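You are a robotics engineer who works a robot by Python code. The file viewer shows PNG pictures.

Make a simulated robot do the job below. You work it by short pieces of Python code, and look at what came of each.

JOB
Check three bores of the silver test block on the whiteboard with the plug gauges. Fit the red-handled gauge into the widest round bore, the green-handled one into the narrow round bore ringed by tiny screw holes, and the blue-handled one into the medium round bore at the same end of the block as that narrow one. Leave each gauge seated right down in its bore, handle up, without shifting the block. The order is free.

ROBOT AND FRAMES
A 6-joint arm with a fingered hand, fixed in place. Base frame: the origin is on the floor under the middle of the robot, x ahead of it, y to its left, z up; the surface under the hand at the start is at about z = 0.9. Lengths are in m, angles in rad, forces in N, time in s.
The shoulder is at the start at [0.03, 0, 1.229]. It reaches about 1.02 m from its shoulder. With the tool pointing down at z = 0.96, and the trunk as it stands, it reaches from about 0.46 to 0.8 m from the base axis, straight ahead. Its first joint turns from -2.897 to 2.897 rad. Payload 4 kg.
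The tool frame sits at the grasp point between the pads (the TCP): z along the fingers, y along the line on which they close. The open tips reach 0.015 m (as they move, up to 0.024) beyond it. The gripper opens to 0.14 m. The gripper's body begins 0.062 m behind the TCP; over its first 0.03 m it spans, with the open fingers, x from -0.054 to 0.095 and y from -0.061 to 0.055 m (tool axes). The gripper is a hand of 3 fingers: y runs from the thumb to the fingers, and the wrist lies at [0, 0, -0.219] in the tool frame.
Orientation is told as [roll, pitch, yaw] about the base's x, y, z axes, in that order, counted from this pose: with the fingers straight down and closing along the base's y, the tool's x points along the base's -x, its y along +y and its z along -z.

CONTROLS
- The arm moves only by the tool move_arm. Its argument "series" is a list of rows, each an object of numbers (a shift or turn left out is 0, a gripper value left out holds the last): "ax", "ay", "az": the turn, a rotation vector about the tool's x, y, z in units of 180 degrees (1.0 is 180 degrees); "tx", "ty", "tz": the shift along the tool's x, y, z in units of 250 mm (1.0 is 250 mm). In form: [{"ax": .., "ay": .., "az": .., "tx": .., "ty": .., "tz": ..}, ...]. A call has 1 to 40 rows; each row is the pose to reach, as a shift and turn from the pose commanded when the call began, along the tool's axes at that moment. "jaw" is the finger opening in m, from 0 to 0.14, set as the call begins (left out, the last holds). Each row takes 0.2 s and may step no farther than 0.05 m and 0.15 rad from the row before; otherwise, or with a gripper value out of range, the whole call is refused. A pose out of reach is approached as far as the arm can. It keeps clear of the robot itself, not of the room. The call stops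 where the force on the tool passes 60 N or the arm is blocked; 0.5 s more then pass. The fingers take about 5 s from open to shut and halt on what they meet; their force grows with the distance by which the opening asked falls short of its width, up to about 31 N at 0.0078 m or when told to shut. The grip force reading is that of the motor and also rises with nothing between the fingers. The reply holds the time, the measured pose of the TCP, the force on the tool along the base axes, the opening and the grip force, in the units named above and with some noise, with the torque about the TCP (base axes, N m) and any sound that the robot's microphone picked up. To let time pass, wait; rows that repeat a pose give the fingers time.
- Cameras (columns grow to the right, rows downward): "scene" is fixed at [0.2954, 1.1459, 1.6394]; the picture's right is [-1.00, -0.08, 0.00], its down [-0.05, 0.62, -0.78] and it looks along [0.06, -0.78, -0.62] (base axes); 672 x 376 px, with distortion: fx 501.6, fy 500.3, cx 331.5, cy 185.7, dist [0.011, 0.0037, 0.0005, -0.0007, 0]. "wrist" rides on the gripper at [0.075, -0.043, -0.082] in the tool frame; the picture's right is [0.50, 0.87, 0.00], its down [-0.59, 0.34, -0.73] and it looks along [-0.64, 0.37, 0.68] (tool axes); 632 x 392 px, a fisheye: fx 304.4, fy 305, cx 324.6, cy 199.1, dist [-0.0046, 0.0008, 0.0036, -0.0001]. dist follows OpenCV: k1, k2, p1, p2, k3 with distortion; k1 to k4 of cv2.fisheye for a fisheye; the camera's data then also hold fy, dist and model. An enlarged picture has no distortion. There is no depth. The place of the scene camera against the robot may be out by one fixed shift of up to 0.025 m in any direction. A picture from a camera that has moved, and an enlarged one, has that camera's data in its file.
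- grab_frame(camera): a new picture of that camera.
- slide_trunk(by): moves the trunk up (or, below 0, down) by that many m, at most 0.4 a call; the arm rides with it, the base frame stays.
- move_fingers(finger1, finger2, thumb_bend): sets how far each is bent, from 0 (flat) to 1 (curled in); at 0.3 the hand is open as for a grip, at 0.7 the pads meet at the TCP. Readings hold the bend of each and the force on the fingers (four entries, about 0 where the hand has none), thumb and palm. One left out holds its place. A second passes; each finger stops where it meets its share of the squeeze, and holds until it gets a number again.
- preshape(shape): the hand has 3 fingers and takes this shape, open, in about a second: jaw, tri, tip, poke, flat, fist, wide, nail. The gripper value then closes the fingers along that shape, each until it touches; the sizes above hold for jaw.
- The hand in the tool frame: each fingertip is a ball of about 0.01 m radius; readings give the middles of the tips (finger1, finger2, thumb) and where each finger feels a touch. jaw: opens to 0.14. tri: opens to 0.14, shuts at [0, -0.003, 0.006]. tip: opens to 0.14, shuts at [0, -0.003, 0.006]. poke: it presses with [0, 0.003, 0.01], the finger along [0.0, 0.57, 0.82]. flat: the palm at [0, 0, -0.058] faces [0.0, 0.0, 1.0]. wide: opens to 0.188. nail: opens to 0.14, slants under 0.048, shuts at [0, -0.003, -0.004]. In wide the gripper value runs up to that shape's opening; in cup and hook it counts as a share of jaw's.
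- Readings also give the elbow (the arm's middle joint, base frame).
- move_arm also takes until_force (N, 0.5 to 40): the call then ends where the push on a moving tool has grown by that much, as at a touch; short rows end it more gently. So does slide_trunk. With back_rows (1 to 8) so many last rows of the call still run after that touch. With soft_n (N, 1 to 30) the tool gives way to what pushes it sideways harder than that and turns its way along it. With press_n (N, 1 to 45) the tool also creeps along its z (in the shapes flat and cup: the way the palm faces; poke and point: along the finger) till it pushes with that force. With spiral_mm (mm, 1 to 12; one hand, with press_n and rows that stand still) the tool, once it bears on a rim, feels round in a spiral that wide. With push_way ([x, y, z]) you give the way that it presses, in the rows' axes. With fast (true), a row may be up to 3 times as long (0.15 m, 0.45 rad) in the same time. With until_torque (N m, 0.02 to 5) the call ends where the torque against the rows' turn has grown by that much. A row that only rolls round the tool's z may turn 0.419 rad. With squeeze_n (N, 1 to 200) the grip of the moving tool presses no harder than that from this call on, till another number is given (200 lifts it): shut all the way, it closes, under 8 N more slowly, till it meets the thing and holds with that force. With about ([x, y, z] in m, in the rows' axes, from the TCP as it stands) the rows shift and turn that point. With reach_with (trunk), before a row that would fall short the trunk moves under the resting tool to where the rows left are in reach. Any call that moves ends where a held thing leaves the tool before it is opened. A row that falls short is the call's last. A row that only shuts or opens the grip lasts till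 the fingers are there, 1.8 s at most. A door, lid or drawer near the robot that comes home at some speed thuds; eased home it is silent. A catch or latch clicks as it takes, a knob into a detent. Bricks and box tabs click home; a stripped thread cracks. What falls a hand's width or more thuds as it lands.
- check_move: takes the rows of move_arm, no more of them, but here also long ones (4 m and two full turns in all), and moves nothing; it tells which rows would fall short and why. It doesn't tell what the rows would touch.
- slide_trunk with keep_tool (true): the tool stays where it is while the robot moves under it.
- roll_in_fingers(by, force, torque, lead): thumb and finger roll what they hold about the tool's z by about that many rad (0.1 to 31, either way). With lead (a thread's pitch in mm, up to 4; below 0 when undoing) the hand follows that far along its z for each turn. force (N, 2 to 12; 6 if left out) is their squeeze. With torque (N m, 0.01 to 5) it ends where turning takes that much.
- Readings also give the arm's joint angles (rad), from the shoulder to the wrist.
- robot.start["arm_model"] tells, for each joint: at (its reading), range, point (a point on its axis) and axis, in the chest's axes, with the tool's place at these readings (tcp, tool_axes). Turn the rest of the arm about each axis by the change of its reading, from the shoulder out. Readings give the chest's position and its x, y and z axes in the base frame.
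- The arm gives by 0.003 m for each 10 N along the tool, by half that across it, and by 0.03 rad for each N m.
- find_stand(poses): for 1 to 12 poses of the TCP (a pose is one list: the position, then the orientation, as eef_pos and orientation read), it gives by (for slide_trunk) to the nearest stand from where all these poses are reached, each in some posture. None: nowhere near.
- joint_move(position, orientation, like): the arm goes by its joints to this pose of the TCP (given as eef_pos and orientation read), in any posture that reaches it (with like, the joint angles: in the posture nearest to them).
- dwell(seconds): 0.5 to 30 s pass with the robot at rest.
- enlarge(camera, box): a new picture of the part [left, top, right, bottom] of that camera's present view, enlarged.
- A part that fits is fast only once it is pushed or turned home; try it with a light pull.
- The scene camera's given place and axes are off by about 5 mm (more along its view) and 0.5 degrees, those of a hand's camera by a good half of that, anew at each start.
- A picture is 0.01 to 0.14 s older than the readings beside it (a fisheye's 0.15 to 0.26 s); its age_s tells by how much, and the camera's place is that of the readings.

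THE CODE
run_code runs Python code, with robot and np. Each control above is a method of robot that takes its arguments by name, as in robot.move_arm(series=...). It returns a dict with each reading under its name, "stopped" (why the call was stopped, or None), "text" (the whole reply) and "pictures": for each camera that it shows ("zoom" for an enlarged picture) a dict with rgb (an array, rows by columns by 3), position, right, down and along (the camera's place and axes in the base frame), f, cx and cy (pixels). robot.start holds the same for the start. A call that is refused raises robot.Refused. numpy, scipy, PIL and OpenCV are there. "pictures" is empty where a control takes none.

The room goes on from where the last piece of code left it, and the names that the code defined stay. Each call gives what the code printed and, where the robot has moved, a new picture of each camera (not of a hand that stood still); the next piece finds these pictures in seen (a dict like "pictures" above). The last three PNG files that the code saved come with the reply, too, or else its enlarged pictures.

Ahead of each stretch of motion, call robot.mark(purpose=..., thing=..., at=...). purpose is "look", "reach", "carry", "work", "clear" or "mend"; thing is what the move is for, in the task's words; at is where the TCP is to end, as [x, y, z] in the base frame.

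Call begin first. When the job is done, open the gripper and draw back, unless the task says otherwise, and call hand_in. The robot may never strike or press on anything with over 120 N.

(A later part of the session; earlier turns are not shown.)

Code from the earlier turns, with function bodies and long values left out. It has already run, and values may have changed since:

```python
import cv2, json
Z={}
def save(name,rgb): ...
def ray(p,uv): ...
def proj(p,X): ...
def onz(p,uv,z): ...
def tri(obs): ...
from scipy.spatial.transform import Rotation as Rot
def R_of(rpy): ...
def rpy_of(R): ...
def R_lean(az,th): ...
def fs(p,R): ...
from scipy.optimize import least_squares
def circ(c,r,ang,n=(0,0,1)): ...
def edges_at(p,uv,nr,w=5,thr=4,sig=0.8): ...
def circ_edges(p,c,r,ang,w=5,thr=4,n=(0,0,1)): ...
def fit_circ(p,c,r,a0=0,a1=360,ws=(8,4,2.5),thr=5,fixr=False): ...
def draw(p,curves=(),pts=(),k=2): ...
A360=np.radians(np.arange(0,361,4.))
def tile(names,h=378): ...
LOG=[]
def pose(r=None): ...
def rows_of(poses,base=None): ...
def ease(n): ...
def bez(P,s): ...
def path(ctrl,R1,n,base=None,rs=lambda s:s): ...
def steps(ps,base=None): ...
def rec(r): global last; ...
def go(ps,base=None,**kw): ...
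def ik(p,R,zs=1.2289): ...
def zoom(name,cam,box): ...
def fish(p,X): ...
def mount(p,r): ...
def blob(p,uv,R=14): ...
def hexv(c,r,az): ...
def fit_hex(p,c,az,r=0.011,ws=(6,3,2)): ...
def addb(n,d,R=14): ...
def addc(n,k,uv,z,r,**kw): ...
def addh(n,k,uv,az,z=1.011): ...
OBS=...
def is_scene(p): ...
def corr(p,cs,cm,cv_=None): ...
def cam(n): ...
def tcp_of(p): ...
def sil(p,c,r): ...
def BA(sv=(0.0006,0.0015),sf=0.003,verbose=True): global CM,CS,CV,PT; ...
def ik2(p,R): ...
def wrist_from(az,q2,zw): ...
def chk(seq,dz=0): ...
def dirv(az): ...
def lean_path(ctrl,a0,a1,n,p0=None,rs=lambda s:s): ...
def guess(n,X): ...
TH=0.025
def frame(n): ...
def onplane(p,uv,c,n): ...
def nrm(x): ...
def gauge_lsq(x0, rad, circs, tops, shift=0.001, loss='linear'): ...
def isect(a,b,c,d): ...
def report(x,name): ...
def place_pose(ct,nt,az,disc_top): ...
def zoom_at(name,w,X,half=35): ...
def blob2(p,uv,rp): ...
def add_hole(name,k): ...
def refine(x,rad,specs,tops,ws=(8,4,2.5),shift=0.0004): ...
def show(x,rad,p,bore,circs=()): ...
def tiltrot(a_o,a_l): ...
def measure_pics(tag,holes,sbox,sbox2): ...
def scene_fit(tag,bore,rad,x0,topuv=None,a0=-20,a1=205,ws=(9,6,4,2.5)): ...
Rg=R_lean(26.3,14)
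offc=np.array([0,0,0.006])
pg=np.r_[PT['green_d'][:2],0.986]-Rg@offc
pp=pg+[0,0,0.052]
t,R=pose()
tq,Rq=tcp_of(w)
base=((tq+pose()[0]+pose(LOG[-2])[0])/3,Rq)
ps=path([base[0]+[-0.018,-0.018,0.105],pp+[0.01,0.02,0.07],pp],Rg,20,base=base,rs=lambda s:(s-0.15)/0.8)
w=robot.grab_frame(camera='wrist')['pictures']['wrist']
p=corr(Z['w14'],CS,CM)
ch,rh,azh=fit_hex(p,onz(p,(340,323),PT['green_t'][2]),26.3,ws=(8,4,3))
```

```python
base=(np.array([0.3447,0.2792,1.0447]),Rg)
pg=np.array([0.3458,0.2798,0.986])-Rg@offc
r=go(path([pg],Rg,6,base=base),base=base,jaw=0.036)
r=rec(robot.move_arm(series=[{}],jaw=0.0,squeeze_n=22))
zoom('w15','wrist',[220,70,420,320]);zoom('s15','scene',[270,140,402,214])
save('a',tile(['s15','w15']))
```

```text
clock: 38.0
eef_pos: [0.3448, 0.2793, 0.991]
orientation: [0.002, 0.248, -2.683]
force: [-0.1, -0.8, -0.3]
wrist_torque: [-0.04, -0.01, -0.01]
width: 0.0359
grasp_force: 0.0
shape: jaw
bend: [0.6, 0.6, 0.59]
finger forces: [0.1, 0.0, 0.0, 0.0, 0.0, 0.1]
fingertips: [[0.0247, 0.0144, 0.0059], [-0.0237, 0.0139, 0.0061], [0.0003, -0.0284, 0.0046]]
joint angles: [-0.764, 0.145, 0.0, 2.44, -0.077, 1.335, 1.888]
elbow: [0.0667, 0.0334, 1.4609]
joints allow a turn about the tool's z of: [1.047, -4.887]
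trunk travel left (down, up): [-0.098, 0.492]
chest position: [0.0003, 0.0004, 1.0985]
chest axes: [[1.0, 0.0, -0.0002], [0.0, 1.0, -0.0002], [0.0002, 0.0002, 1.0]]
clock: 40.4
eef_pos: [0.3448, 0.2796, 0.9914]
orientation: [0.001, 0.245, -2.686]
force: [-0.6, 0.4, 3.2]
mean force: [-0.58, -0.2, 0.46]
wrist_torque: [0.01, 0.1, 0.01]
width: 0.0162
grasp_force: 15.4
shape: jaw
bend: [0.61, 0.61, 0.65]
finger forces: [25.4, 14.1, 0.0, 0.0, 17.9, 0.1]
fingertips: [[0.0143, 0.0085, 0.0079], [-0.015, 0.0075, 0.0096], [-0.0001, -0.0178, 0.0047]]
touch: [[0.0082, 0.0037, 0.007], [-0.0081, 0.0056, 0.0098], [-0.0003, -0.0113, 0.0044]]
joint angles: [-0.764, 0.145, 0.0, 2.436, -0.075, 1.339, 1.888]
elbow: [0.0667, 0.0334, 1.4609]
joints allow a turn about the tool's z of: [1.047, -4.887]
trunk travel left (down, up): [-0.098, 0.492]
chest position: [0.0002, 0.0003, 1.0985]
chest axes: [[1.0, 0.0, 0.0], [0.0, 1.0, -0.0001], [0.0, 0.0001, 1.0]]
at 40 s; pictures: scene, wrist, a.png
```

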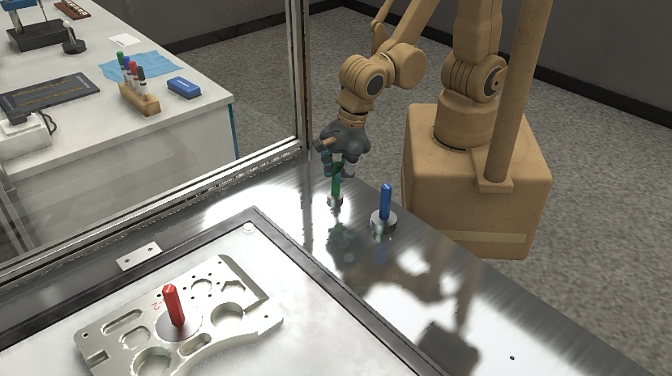

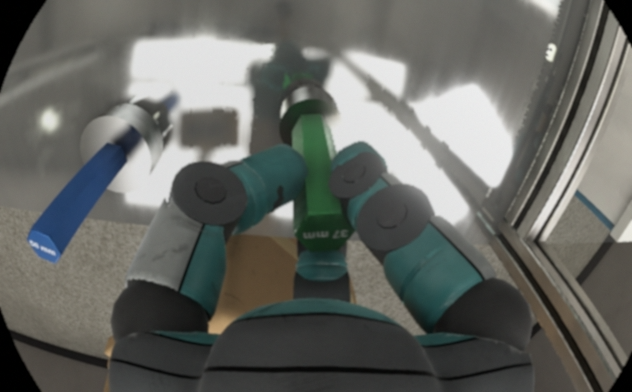

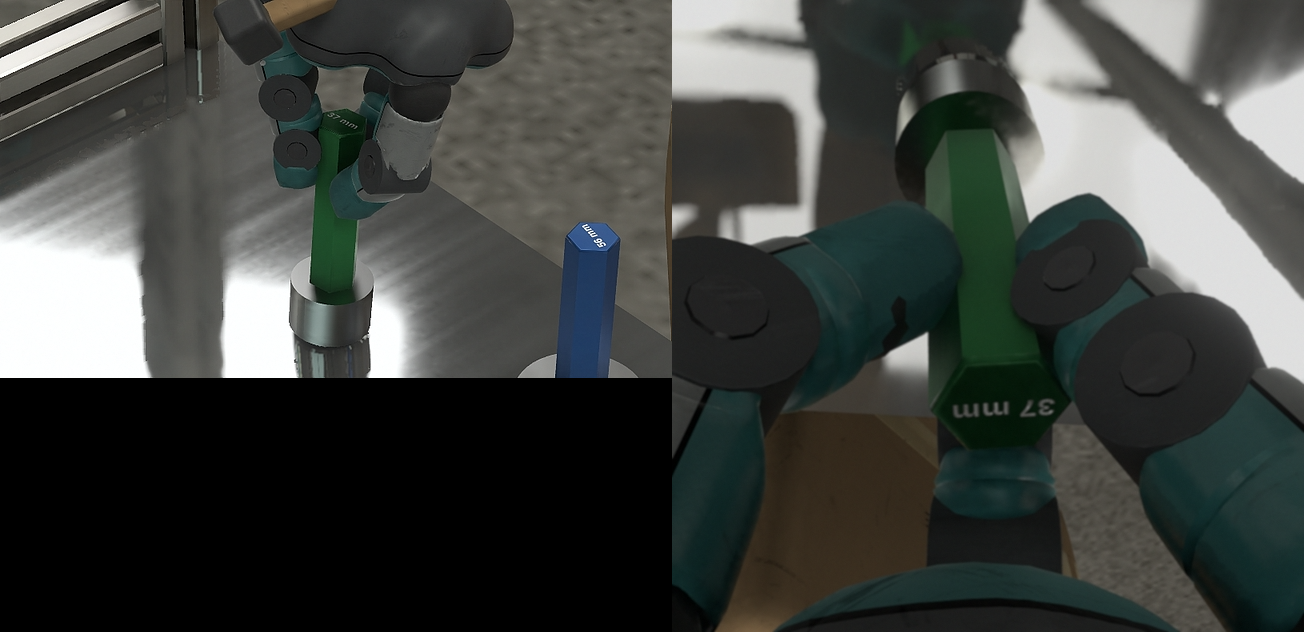

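```python
base=(np.array([0.3446,0.2793,0.9915]),R_lean(26.3,14.1))
Rn=R_lean(47,9);pn=PT['narrow']+[0,0,0.014+0.084]-Rn@offc
ps=path([base[0]+[0,0,0.09],pn+[-0.05,-0.07,0.03],pn],Rn,22,base=base,rs=lambda s:(s-0.1)/0.85)
print(steps(ps,base),ik2(pn,Rn),robot.check_move(series=rows_of(ps,base))['text'])
robot.mark(purpose='carry',thing='green-handled gauge',at=[float(v) for v in pn-[0,0,0.029]])
r=go(ps,base=base)
w=robot.grab_frame(camera='wrist')['pictures']['wrist'];print(tcp_of(w)[0],pn)
zoom('w16','wrist',[235,65,405,285]);zoom('s16','scene',[126,225,266,304]);zoom('s16b','scene',[146,243,258,306])
save('a',tile(['s16','w16']))
```

```text
(np.float64(0.0326226475676569), 0.02832741074661312) [-0.8263  1.1425  0.4051 -0.001   1.8611  0.7743  0.7561  0.1666] every row is in reach
fingertips at the last pose, as now bent (base frame): [[0.583, 0.587, 1.042], [0.564, 0.566, 1.036], [0.554, 0.594, 1.042]]
clock: 45.3
eef_pos: [0.568, 0.5825, 1.0474]
orientation: [-0.005, 0.157, -2.321]
force: [-0.6, 0.7, -1.8]
wrist_torque: [-0.01, 0.01, -0.03]
width: 0.0164
grasp_force: 21.9
shape: jaw
bend: [0.61, 0.63, 0.65]
finger forces: [27.3, 18.2, 0.1, 0.0, 22.4, 0.0]
fingertips: [[0.0143, 0.0085, 0.0079], [-0.0137, 0.0082, 0.0086], [-0.0001, -0.0178, 0.0047]]
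touch: [[0.0088, 0.0044, 0.007], [-0.0084, 0.0047, 0.0081], [-0.0006, -0.012, 0.0051]]
joint angles: [-0.824, 1.082, 0.0, 1.588, 0.003, 1.414, 1.573]
elbow: [0.2501, 0.2358, 1.2682]
joints allow a turn about the tool's z of: [1.396, -4.538]
trunk travel left (down, up): [-0.098, 0.492]
chest position: [0.0004, 0.0005, 1.0985]
chest axes: [[1.0, 0.0, -0.0003], [0.0, 1.0, -0.0003], [0.0003, 0.0003, 1.0]]
[0.5677 0.5804 1.0468] [0.5668 0.5804 1.0488]
at 45 s; pictures: scene, wrist, a.png
```

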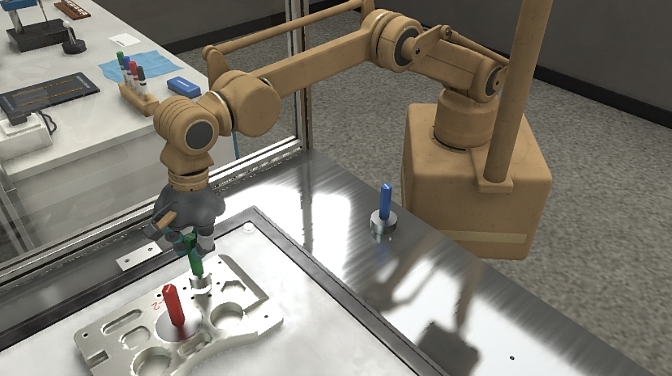

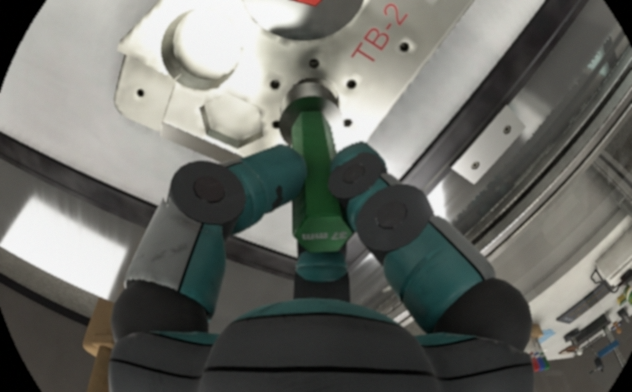

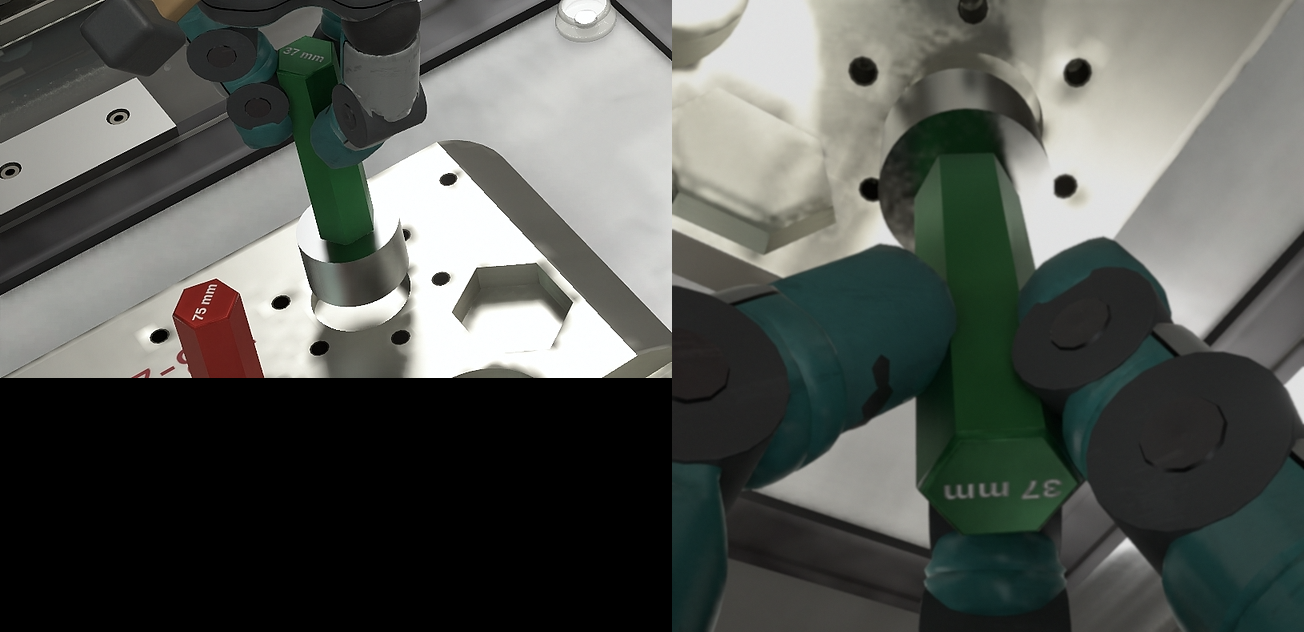

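```python
def pnp(obs):
    st=Z[obs[0][0]]['state']
    f=lambda v:np.r_[np.concatenate([(proj(corr(Z[n_],CS,CM,v),PT[k])-uv)/s for n_,k,uv,s in obs]),v[:3]/0.002,v[3:]/0.002]
    s_=least_squares(f,np.zeros(6),x_scale=1e-3);CV[st]=s_.x;print('view shift',s_.x,'res',s_.fun[:-6].round(1))
def hole_obs(name,k):
    p=corr(Z[name],CS,CM);uv=proj(p,PT[k]);rp=np.linalg.norm(proj(p,circ(PT[k],0.003,A360))-uv,axis=1).mean()
    uv2,a=blob2(Z[name],uv,rp);print(k,round(a,2),end='; ');return (name,k,uv2,max(0.5,rp/30))
zoom('w16c','wrist',[262,52,362,152]);zoom_at('w16h2',w,PT['h2']);zoom_at('w16h3',w,PT['h3']);zoom('w16t','wrist',[288,198,360,270]);zoom('s16t','scene',[134,210,246,273])
pnp([hole_obs('w16c',k) for k in ('r2','r3','r5')]+[hole_obs('w16'+k,k) for k in ('h2','h3')])
pw_=cam('w16c');ps_=cam('s16b');pwt=cam('w16');pst=cam('s16')
top=isect((285,441),(368,531),(247,489),(408,484))
tops=[(pwt,top,0.0003,0),(pst,np.array([304.,55.]),0.0003,1)]
c0=tri([(cam('s16'),(351,228)),(pwt,(294,183))])[0];c1=tri([(pwt,top),(pst,(304,55))])[0];n=c1-c0;print(c0,c1,np.linalg.norm(n))
x=np.r_[c0,n[:2]/n[2],0,0,0]
x,circs,s_=refine(x,0.0185,[(pw_,0,30,215,0),(ps_,0,30,200,1)],tops,ws=(9,6,4,2.5),shift=0.0006)
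ct,nt=report(x,'w16');print('bottom-bore',x[:3]-TH*nrm(x[3:5])-PT['narrow'],np.median(abs(s_.fun)),s_.fun[-9:])
for nm,fl in (('scene',1),('wrist',0)):
    y=gauge_lsq(x,0.0185,[c for c in circs if c[4]==fl],[q for q in tops if q[3]==fl],1e-5,'cauchy').x;print(nm,y[:5],y[:3]-TH*nrm(y[3:5])-PT['narrow'])
save('a',np.vstack([show(x,0.0185,ps_,'narrow',circs),show(x,0.0185,cam('s16t'),'narrow')[150:500]]));save('b',show(x,0.0185,pw_,'narrow',circs));save('c',show(x,0.0185,cam('w16t'),'narrow')[::2,::2])
```

```text
r2 1.31; r3 1.37; r5 1.37; h2 1.27; h3 1.35; view shift [-0.0006 -0.0001 -0.0007  0.0003  0.0011 -0.0008] res [-0.9  0.2  0.7 -0.4  0.8  0.6 -0.2 -0.2 -0.4 -0.2]
[0.5651 0.5834 0.9819] [0.5662 0.5827 1.0694] 0.08750604252238496
[ 0.5654  0.5827  0.9836  0.0084 -0.0071  0.0002 -0.0002  0.0004] tilt 0.63 axis in tool [ 0.1565  0.0078 -0.9876] lean 9.02 disc top in tool [-0.0098 -0.003   0.0624]
bottom-bore [-0.0022  0.0017  0.0137] 0.11576764640804788 [-0.1182  2.0003  0.0151  0.5345  0.2601 -0.0027  0.2603 -0.37    0.6946]
scene [ 0.5655  0.5825  0.9841  0.0091 -0.0079] [-0.0021  0.0016  0.0142]
wrist [ 0.5654  0.5826  0.9835  0.0081 -0.0018] [-0.0022  0.0015  0.0136]
at 45 s; pictures: a.png, b.png, c.png
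```

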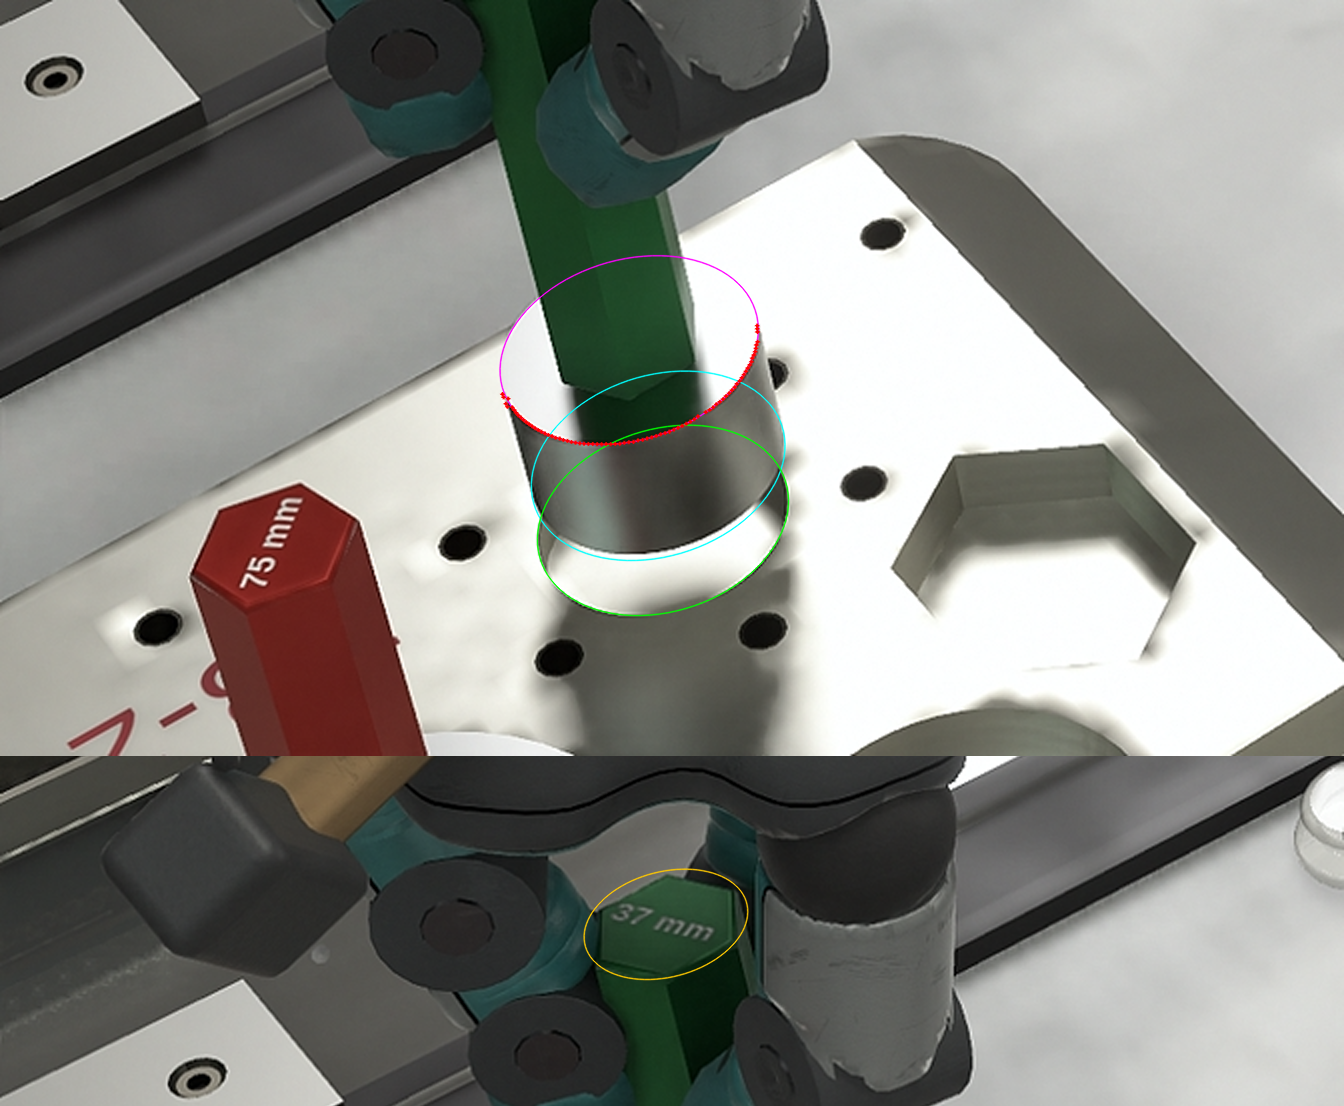

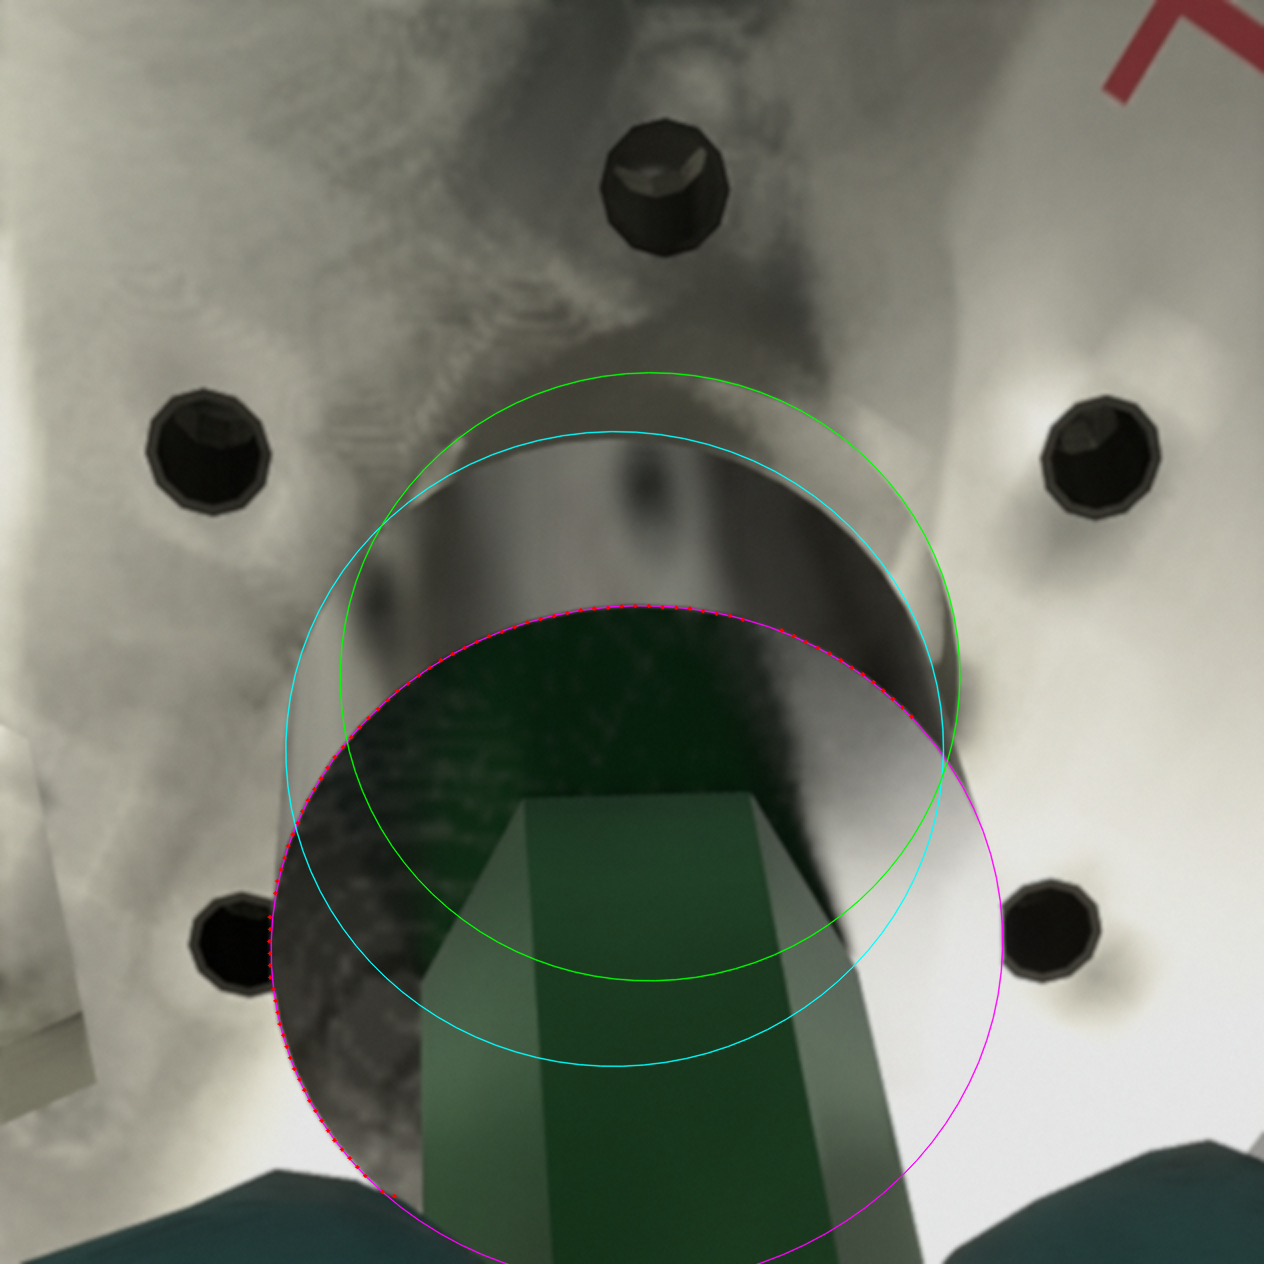

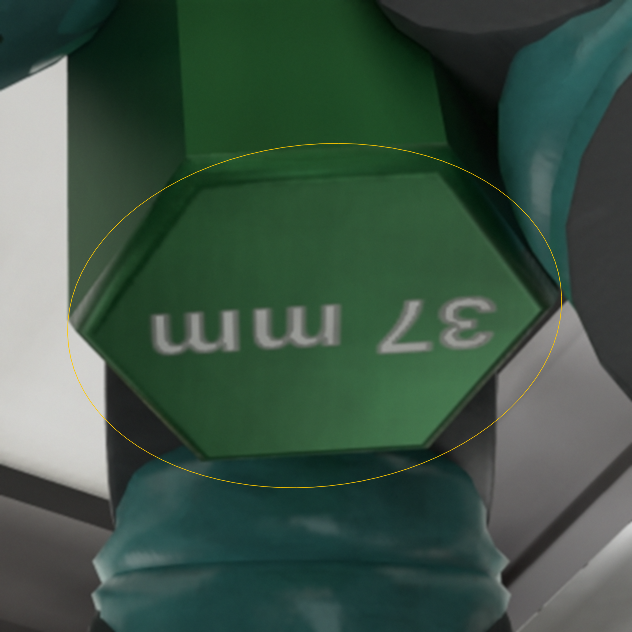

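```python
def align(base,x,bore,h):
    t,R=base;n=nrm(x[3:5]);b=x[:3]-TH*n
    dR=Rot.from_rotvec(np.cross(n,[0,0,1.])).as_matrix()
    return PT[bore]+[0,0,h]+dR@(t-b),dR@R
base=tcp_of(Z['w16']);xm=np.r_[x[:3]+x[5:8]/2,0.0085,-0.006]
t2,R2=align(base,xm,'narrow',0.003)
r=go(path([t2+[0,0,0.006],t2],R2,5,base=base),base=base)
w=robot.grab_frame(camera='wrist')['pictures']['wrist'];print(tcp_of(w)[0],t2)
def green_measure(tag,x0):
    zoom('w'+tag,'wrist',[235,65,405,285]);zoom('s'+tag,'scene',[126,225,266,304]);zoom('s'+tag+'b','scene',[146,243,258,306])
    zoom('w'+tag+'c','wrist',[260,58,364,162]);zoom_at('w'+tag+'h2',w,PT['h2']);zoom_at('w'+tag+'h3',w,PT['h3'])
    pnp([hole_obs('w'+tag+'c',k) for k in ('r3','r5')]+[hole_obs('w'+tag+k,k) for k in ('h2','h3')])
    pw_=cam('w'+tag+'c');ps_=cam('s'+tag+'b')
    tops=[(cam('w'+tag),track('w16',top,'w'+tag,60),0.0003,0),(cam('s'+tag),track('s16',(304.,55.),'s'+tag,17),0.0003,1)]
    x,circs,s_=refine(np.r_[x0[:5],0,0,0],0.0185,[(pw_,0,30,190,0),(ps_,0,30,200,1)],tops,ws=(12,8,4,2.5),shift=0.0006)
    report(x,'w'+tag);print('bottom-bore',x[:3]-TH*nrm(x[3:5])-PT['narrow'],np.median(abs(s_.fun)),s_.fun[-9:])
    for nm,fl in (('scene',1),('wrist',0)):
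        y=gauge_lsq(x,0.0185,[c for c in circs if c[4]==fl],[q for q in tops if q[3]==fl],1e-5,'cauchy').x;print(nm,y[:5],y[:3]-TH*nrm(y[3:5])-PT['narrow'])
    save('a',show(x,0.0185,ps_,'narrow',circs));save('b',show(x,0.0185,pw_,'narrow',circs)[::2,::2]);return x
def track(n0,uv,n1,h):
    x0,y0=int(round(uv[0])),int(round(uv[1]));T=Z[n0]['rgb'][y0-h*2//3:y0+h*2//3+1,x0-h:x0+h+1]
    M=cv2.matchTemplate(Z[n1]['rgb'],T,cv2.TM_CCOEFF_NORMED);_,mx,_,(i,j)=cv2.minMaxLoc(M)
    sub=lambda a,b,c:0.5*(a-c)/(a-2*b+c)
    q=np.array([i+sub(*M[j,i-1:i+2])+h+uv[0]-x0,j+sub(*M[j-1:j+2,i])+h*2//3+uv[1]-y0]);print('track',n1,q,round(mx,2));return q
x=green_measure('17',np.r_[PT['narrow']+[0,0,0.028],0,0])
```

```text
clock: 47.6
eef_pos: [0.5691, 0.5811, 1.0362]
orientation: [0.009, 0.157, -2.319]
force: [-0.1, -0.7, -3.1]
wrist_torque: [-0.01, -0.01, -0.01]
width: 0.0163
grasp_force: 22.4
shape: jaw
bend: [0.61, 0.67, 0.65]
finger forces: [27.2, 18.3, 0.0, 0.0, 23.6, 0.1]
fingertips: [[0.0143, 0.0085, 0.0079], [-0.0137, 0.0082, 0.0086], [-0.0001, -0.0178, 0.0047]]
touch: [[0.0082, 0.0044, 0.0068], [-0.0081, 0.0046, 0.0088], [-0.0003, -0.0112, 0.0056]]
joint angles: [-0.824, 1.08, 0.0, 1.623, -0.009, 1.412, 1.574]
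elbow: [0.2504, 0.237, 1.2683]
joints allow a turn about the tool's z of: [1.396, -4.538]
trunk travel left (down, up): [-0.098, 0.492]
chest position: [0.0006, 0.0007, 1.0985]
chest axes: [[1.0, 0.0, -0.0005], [0.0, 1.0, -0.0005], [0.0005, 0.0005, 1.0]]
[0.5688 0.5793 1.0358] [0.5691 0.5794 1.0359]
r3 1.37; r5 1.36; h2 1.25; h3 1.34; view shift [-0.0003 -0.     -0.0003  0.0003  0.001  -0.0003] res [ 0.4 -0.3  0.3  0.6 -0.2 -0.2 -0.6 -0.1]
track w17 [327.7808 486.1137] 0.99
track s17 [306.8948  75.9086] 0.94
[ 0.5675  0.5808  0.9728  0.0027  0.0054 -0.0001 -0.0001  0.0003] tilt 0.34 axis in tool [ 0.1612  0.0075 -0.9869] lean 9.29 disc top in tool [-0.0096 -0.0026  0.0622]
bottom-bore [ 0.     -0.0004  0.0029] 0.1220741566609982 [-0.668   1.406  -0.0058  0.2069 -0.13    0.0001 -0.2218 -0.22    0.4996]
scene [ 0.5643  0.5869  0.9808 -0.0045  0.0212] [-0.003   0.0053  0.0109]
wrist [0.5675 0.5808 0.9731 0.0003 0.0123] [ 0.0001 -0.0006  0.0032]
at 48 s; pictures: scene, wrist, a.png, b.png
```

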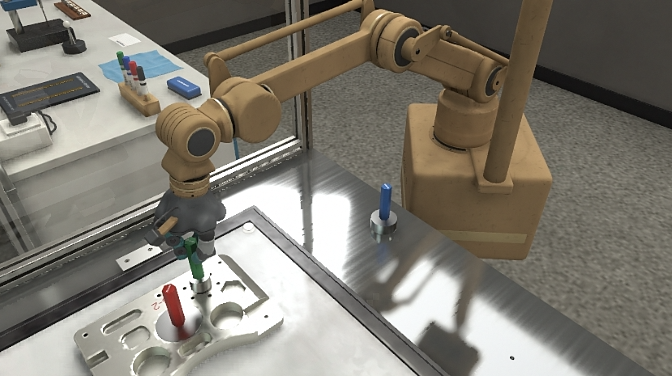

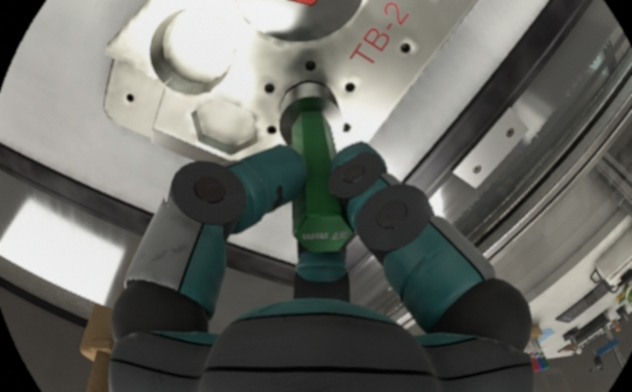

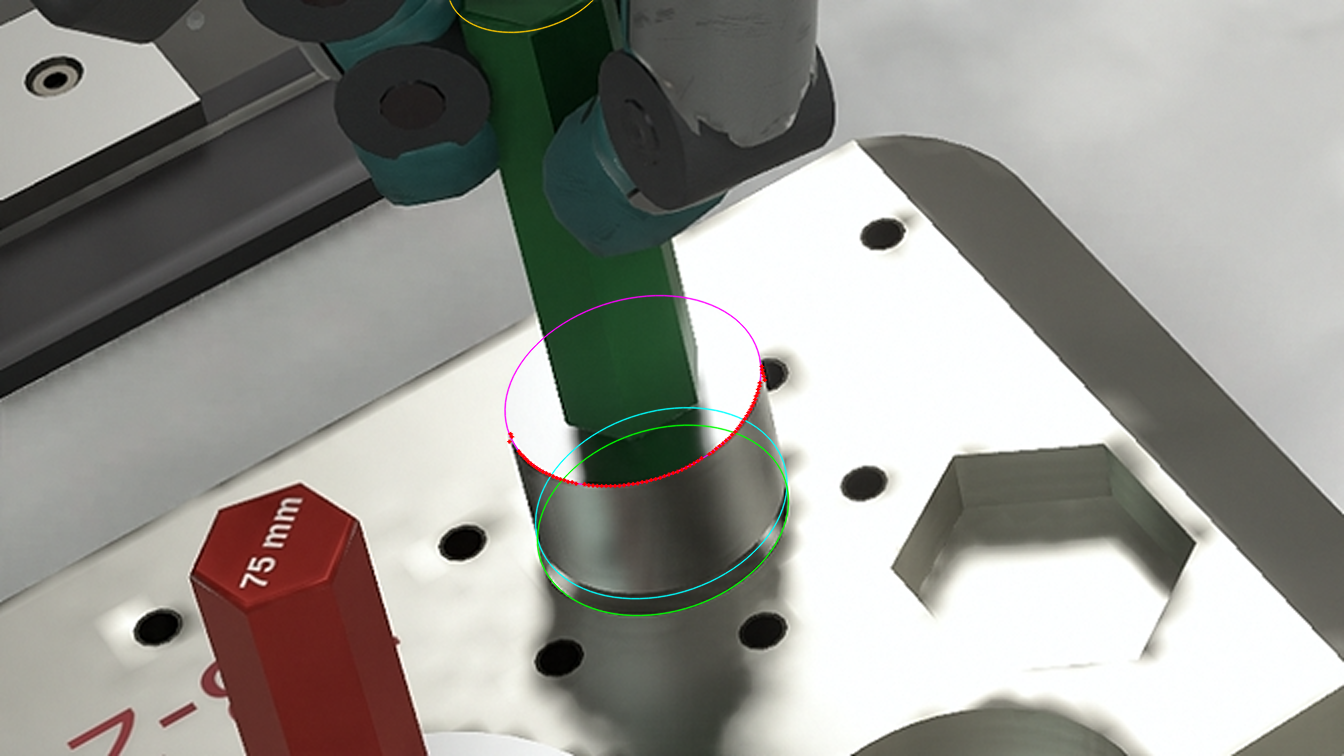

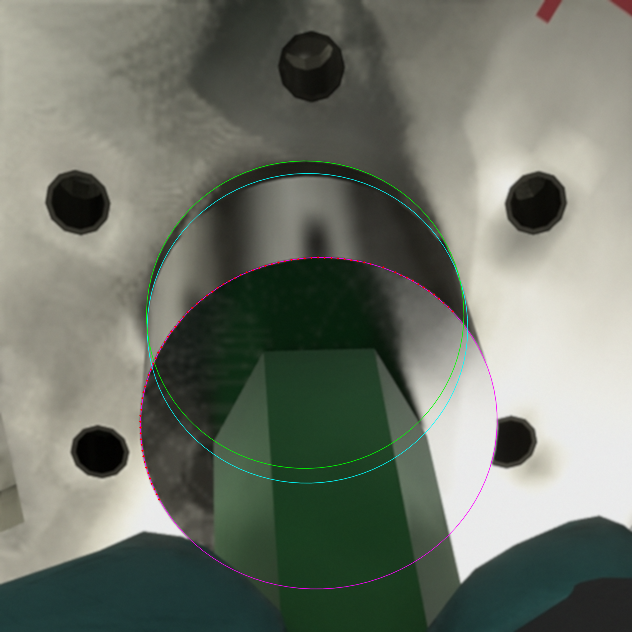

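```python
base=tcp_of(Z['w17']);t,R=base
ps=[(t+[0,0.0003,-d],R) for d in np.arange(0.0015,0.0215,0.0015)]
robot.mark(purpose='work',thing='green-handled gauge into the narrow round bore',at=[float(v) for v in t+[0,0.0003,-0.011]])
r=go(ps,base=base,until_force=8)
w=robot.grab_frame(camera='wrist')['pictures']['wrist'];dz=tcp_of(w)[0]-t;print(dz)
x=green_measure('18',np.r_[PT['narrow']+[0,0,0.028+dz[2]],0,0])
```

```text
clock: 50.1
eef_pos: [0.569, 0.5802, 1.0263]
orientation: [0.009, 0.159, -2.319]
force: [1.3, -0.3, -0.8]
wrist_torque: [0.0, -0.07, 0.03]
width: 0.0163
grasp_force: 22.1
shape: jaw
bend: [0.61, 0.63, 0.65]
finger forces: [25.4, 18.8, 0.0, 0.0, 23.5, 0.1]
fingertips: [[0.0143, 0.0085, 0.0079], [-0.0137, 0.0082, 0.0086], [-0.0001, -0.0178, 0.0047]]
touch: [[0.0084, 0.0035, 0.0071], [-0.008, 0.0051, 0.0084], [-0.0005, -0.0109, 0.0051]]
joint angles: [-0.826, 1.084, 0.0, 1.649, -0.01, 1.412, 1.574]
elbow: [0.2504, 0.237, 1.2683]
joints allow a turn about the tool's z of: [1.396, -4.538]
trunk travel left (down, up): [-0.098, 0.492]
chest position: [0.0006, 0.0007, 1.0985]
chest axes: [[1.0, 0.0, -0.0005], [0.0, 1.0, -0.0005], [0.0005, 0.0005, 1.0]]
stopped in row 10: the force on the tool changed by as much as was asked; the commanded pose now lies on the row's line, as far along as the tool got
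[-0.0001  0.0005 -0.0096]
r3 1.37; r5 1.36; h2 1.24; h3 1.34; view shift [-0.0006 -0.0001  0.0002  0.0003  0.0006 -0.0014] res [ 0.3 -0.5  0.2  0.5 -0.2 -0.3 -0.3  0.3]
track w18 [328.0888 486.2292] 0.99
track s18 [312.7211  95.9195] 0.92
[ 0.5673  0.5812  0.9638 -0.002   0.0024 -0.0001  0.0001 -0.    ] tilt 0.18 axis in tool [ 0.1565  0.0073 -0.9876] lean 9.02 disc top in tool [-0.0097 -0.0026  0.0617]
bottom-bore [-0.      0.     -0.0061] 0.11221529271647512 [-0.6022  2.1033 -0.0061  0.0376 -0.1676  0.0005 -0.1122  0.2061 -0.0132]
scene [ 0.5669  0.582   0.9646 -0.001   0.0027] [-0.0004  0.0008 -0.0053]
wrist [ 0.5674  0.5812  0.9642 -0.004   0.0127] [ 0.0001 -0.0002 -0.0058]
at 50 s; pictures: scene, wrist, a.png, b.png
```

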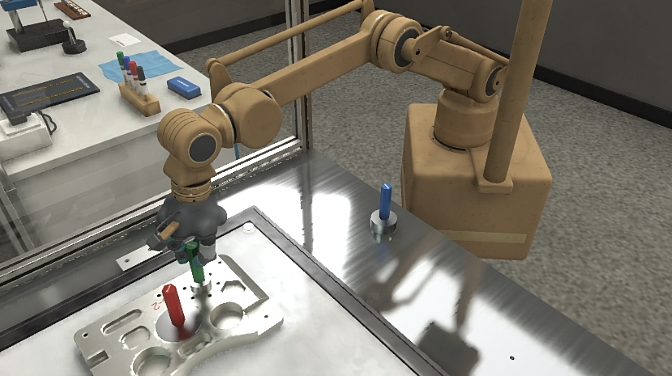

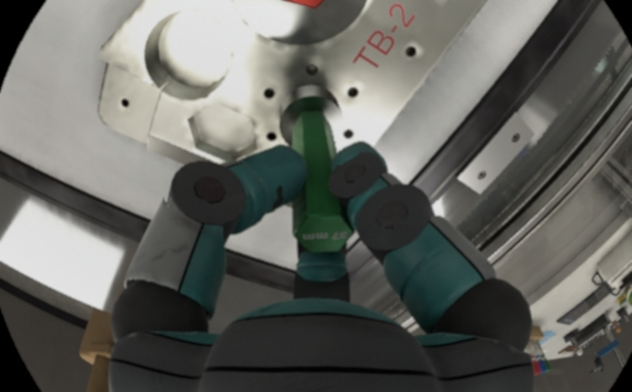

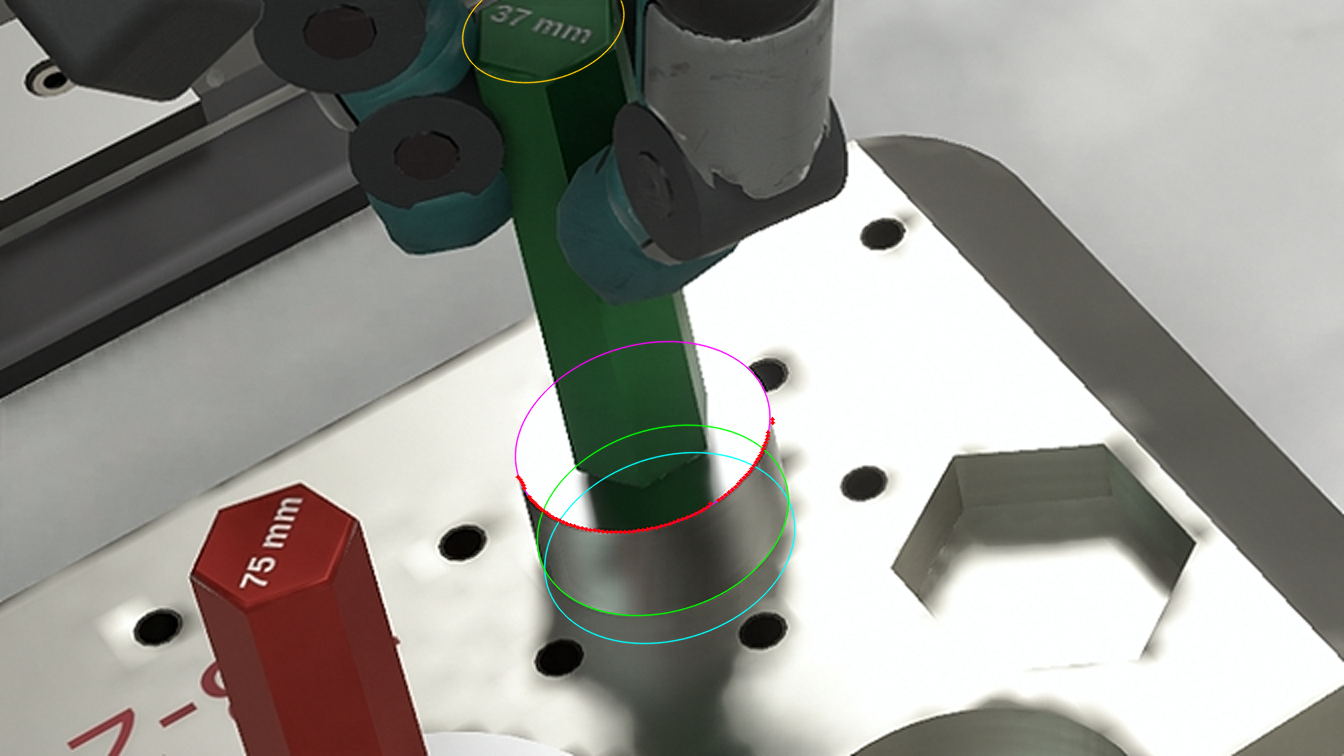

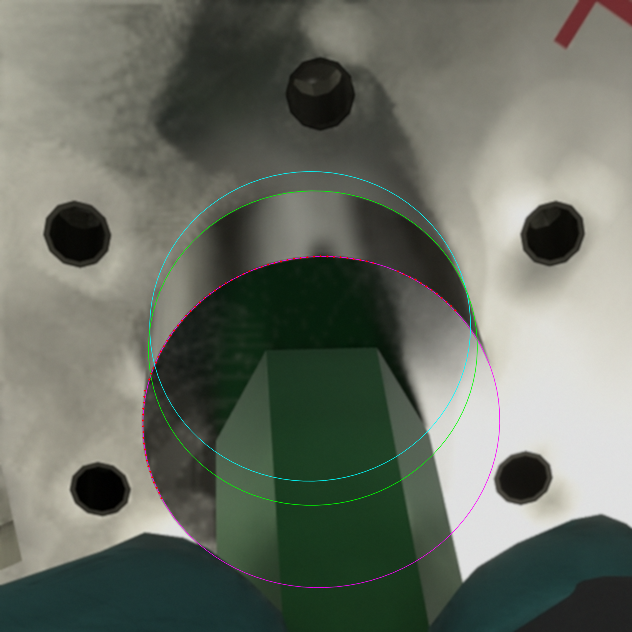

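```python
base=tcp_of(Z['w18']);t,R=base
r=go([(t+[0,0,-d],R) for d in (0.0012,0.0024,0.0034,0.004)],base=base)
w=robot.grab_frame(camera='wrist')['pictures']['wrist'];dz=tcp_of(w)[0]-t;print(dz)
x=green_measure('19',np.r_[PT['narrow']+[0,0,0.0175],0,0])
p=cam('s_narrow');q=cam('w1_block')
save('c',np.hstack([draw(p,[circ(PT['narrow']-[0,0,d],0.0185,np.radians(np.arange(-70,-40,2.))) for d in (0,0.006,0.008,0.016)],k=4)[580:1080,1040:1640],draw(q,[circ(PT['narrow']-[0,0,d],0.0185,np.radians(np.arange(-10,20,2.))) for d in (0,0.006,0.008,0.016)],k=5)[2390:2890,1100:1600]]))
```

```text
clock: 51.4
eef_pos: [0.5677, 0.5804, 1.024]
orientation: [0.009, 0.159, -2.319]
force: [1.7, -0.6, 2.4]
wrist_torque: [0.01, -0.1, -0.02]
width: 0.0164
grasp_force: 21.9
shape: jaw
bend: [0.61, 0.67, 0.65]
finger forces: [25.2, 19.4, 0.0, 0.0, 23.5, 0.0]
fingertips: [[0.0143, 0.0085, 0.0079], [-0.0137, 0.0082, 0.0086], [-0.0001, -0.0178, 0.0047]]
touch: [[0.0087, 0.0038, 0.0071], [-0.0086, 0.0052, 0.0089], [0.0003, -0.0114, 0.0057]]
joint angles: [-0.826, 1.084, 0.0, 1.655, -0.01, 1.412, 1.574]
elbow: [0.2504, 0.237, 1.2683]
joints allow a turn about the tool's z of: [1.396, -4.538]
trunk travel left (down, up): [-0.098, 0.492]
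chest position: [0.0005, 0.0004, 1.0985]
chest axes: [[1.0, -0.0001, -0.0003], [0.0001, 1.0, -0.0002], [0.0003, 0.0002, 1.0]]
[ 0.0013  0.0001 -0.0014]
r3 1.38; r5 1.38; h2 1.25; h3 1.36; view shift [-0.0023 -0.0006 -0.0006  0.0001  0.0014  0.0004] res [ 0.4 -0.5  0.1  0.3 -0.2  0.  -0.4  0.2]
track w19 [328.5907 487.0341] 0.97
track s19 [314.0513  99.0404] 0.94
[ 0.5673  0.5811  0.9618 -0.0034  0.001   0.      0.      0.0001] tilt 0.2 axis in tool [ 0.1575  0.0068 -0.9875] lean 9.07 disc top in tool [-0.011  -0.0034  0.062 ]
bottom-bore [-0.     -0.0001 -0.0081] 0.11497198987667559 [-0.897   1.4681 -0.0045  0.2604 -0.271   0.0012  0.0629  0.0101  0.117 ]
scene [ 0.5693  0.5769  0.9566  0.0038 -0.0132] [ 0.0018 -0.0038 -0.0133]
wrist [ 0.5673  0.5812  0.9622 -0.0065  0.0092] [ 0.0001 -0.0002 -0.0077]
at 51 s; pictures: scene, wrist, a.png, b.png, c.png
```

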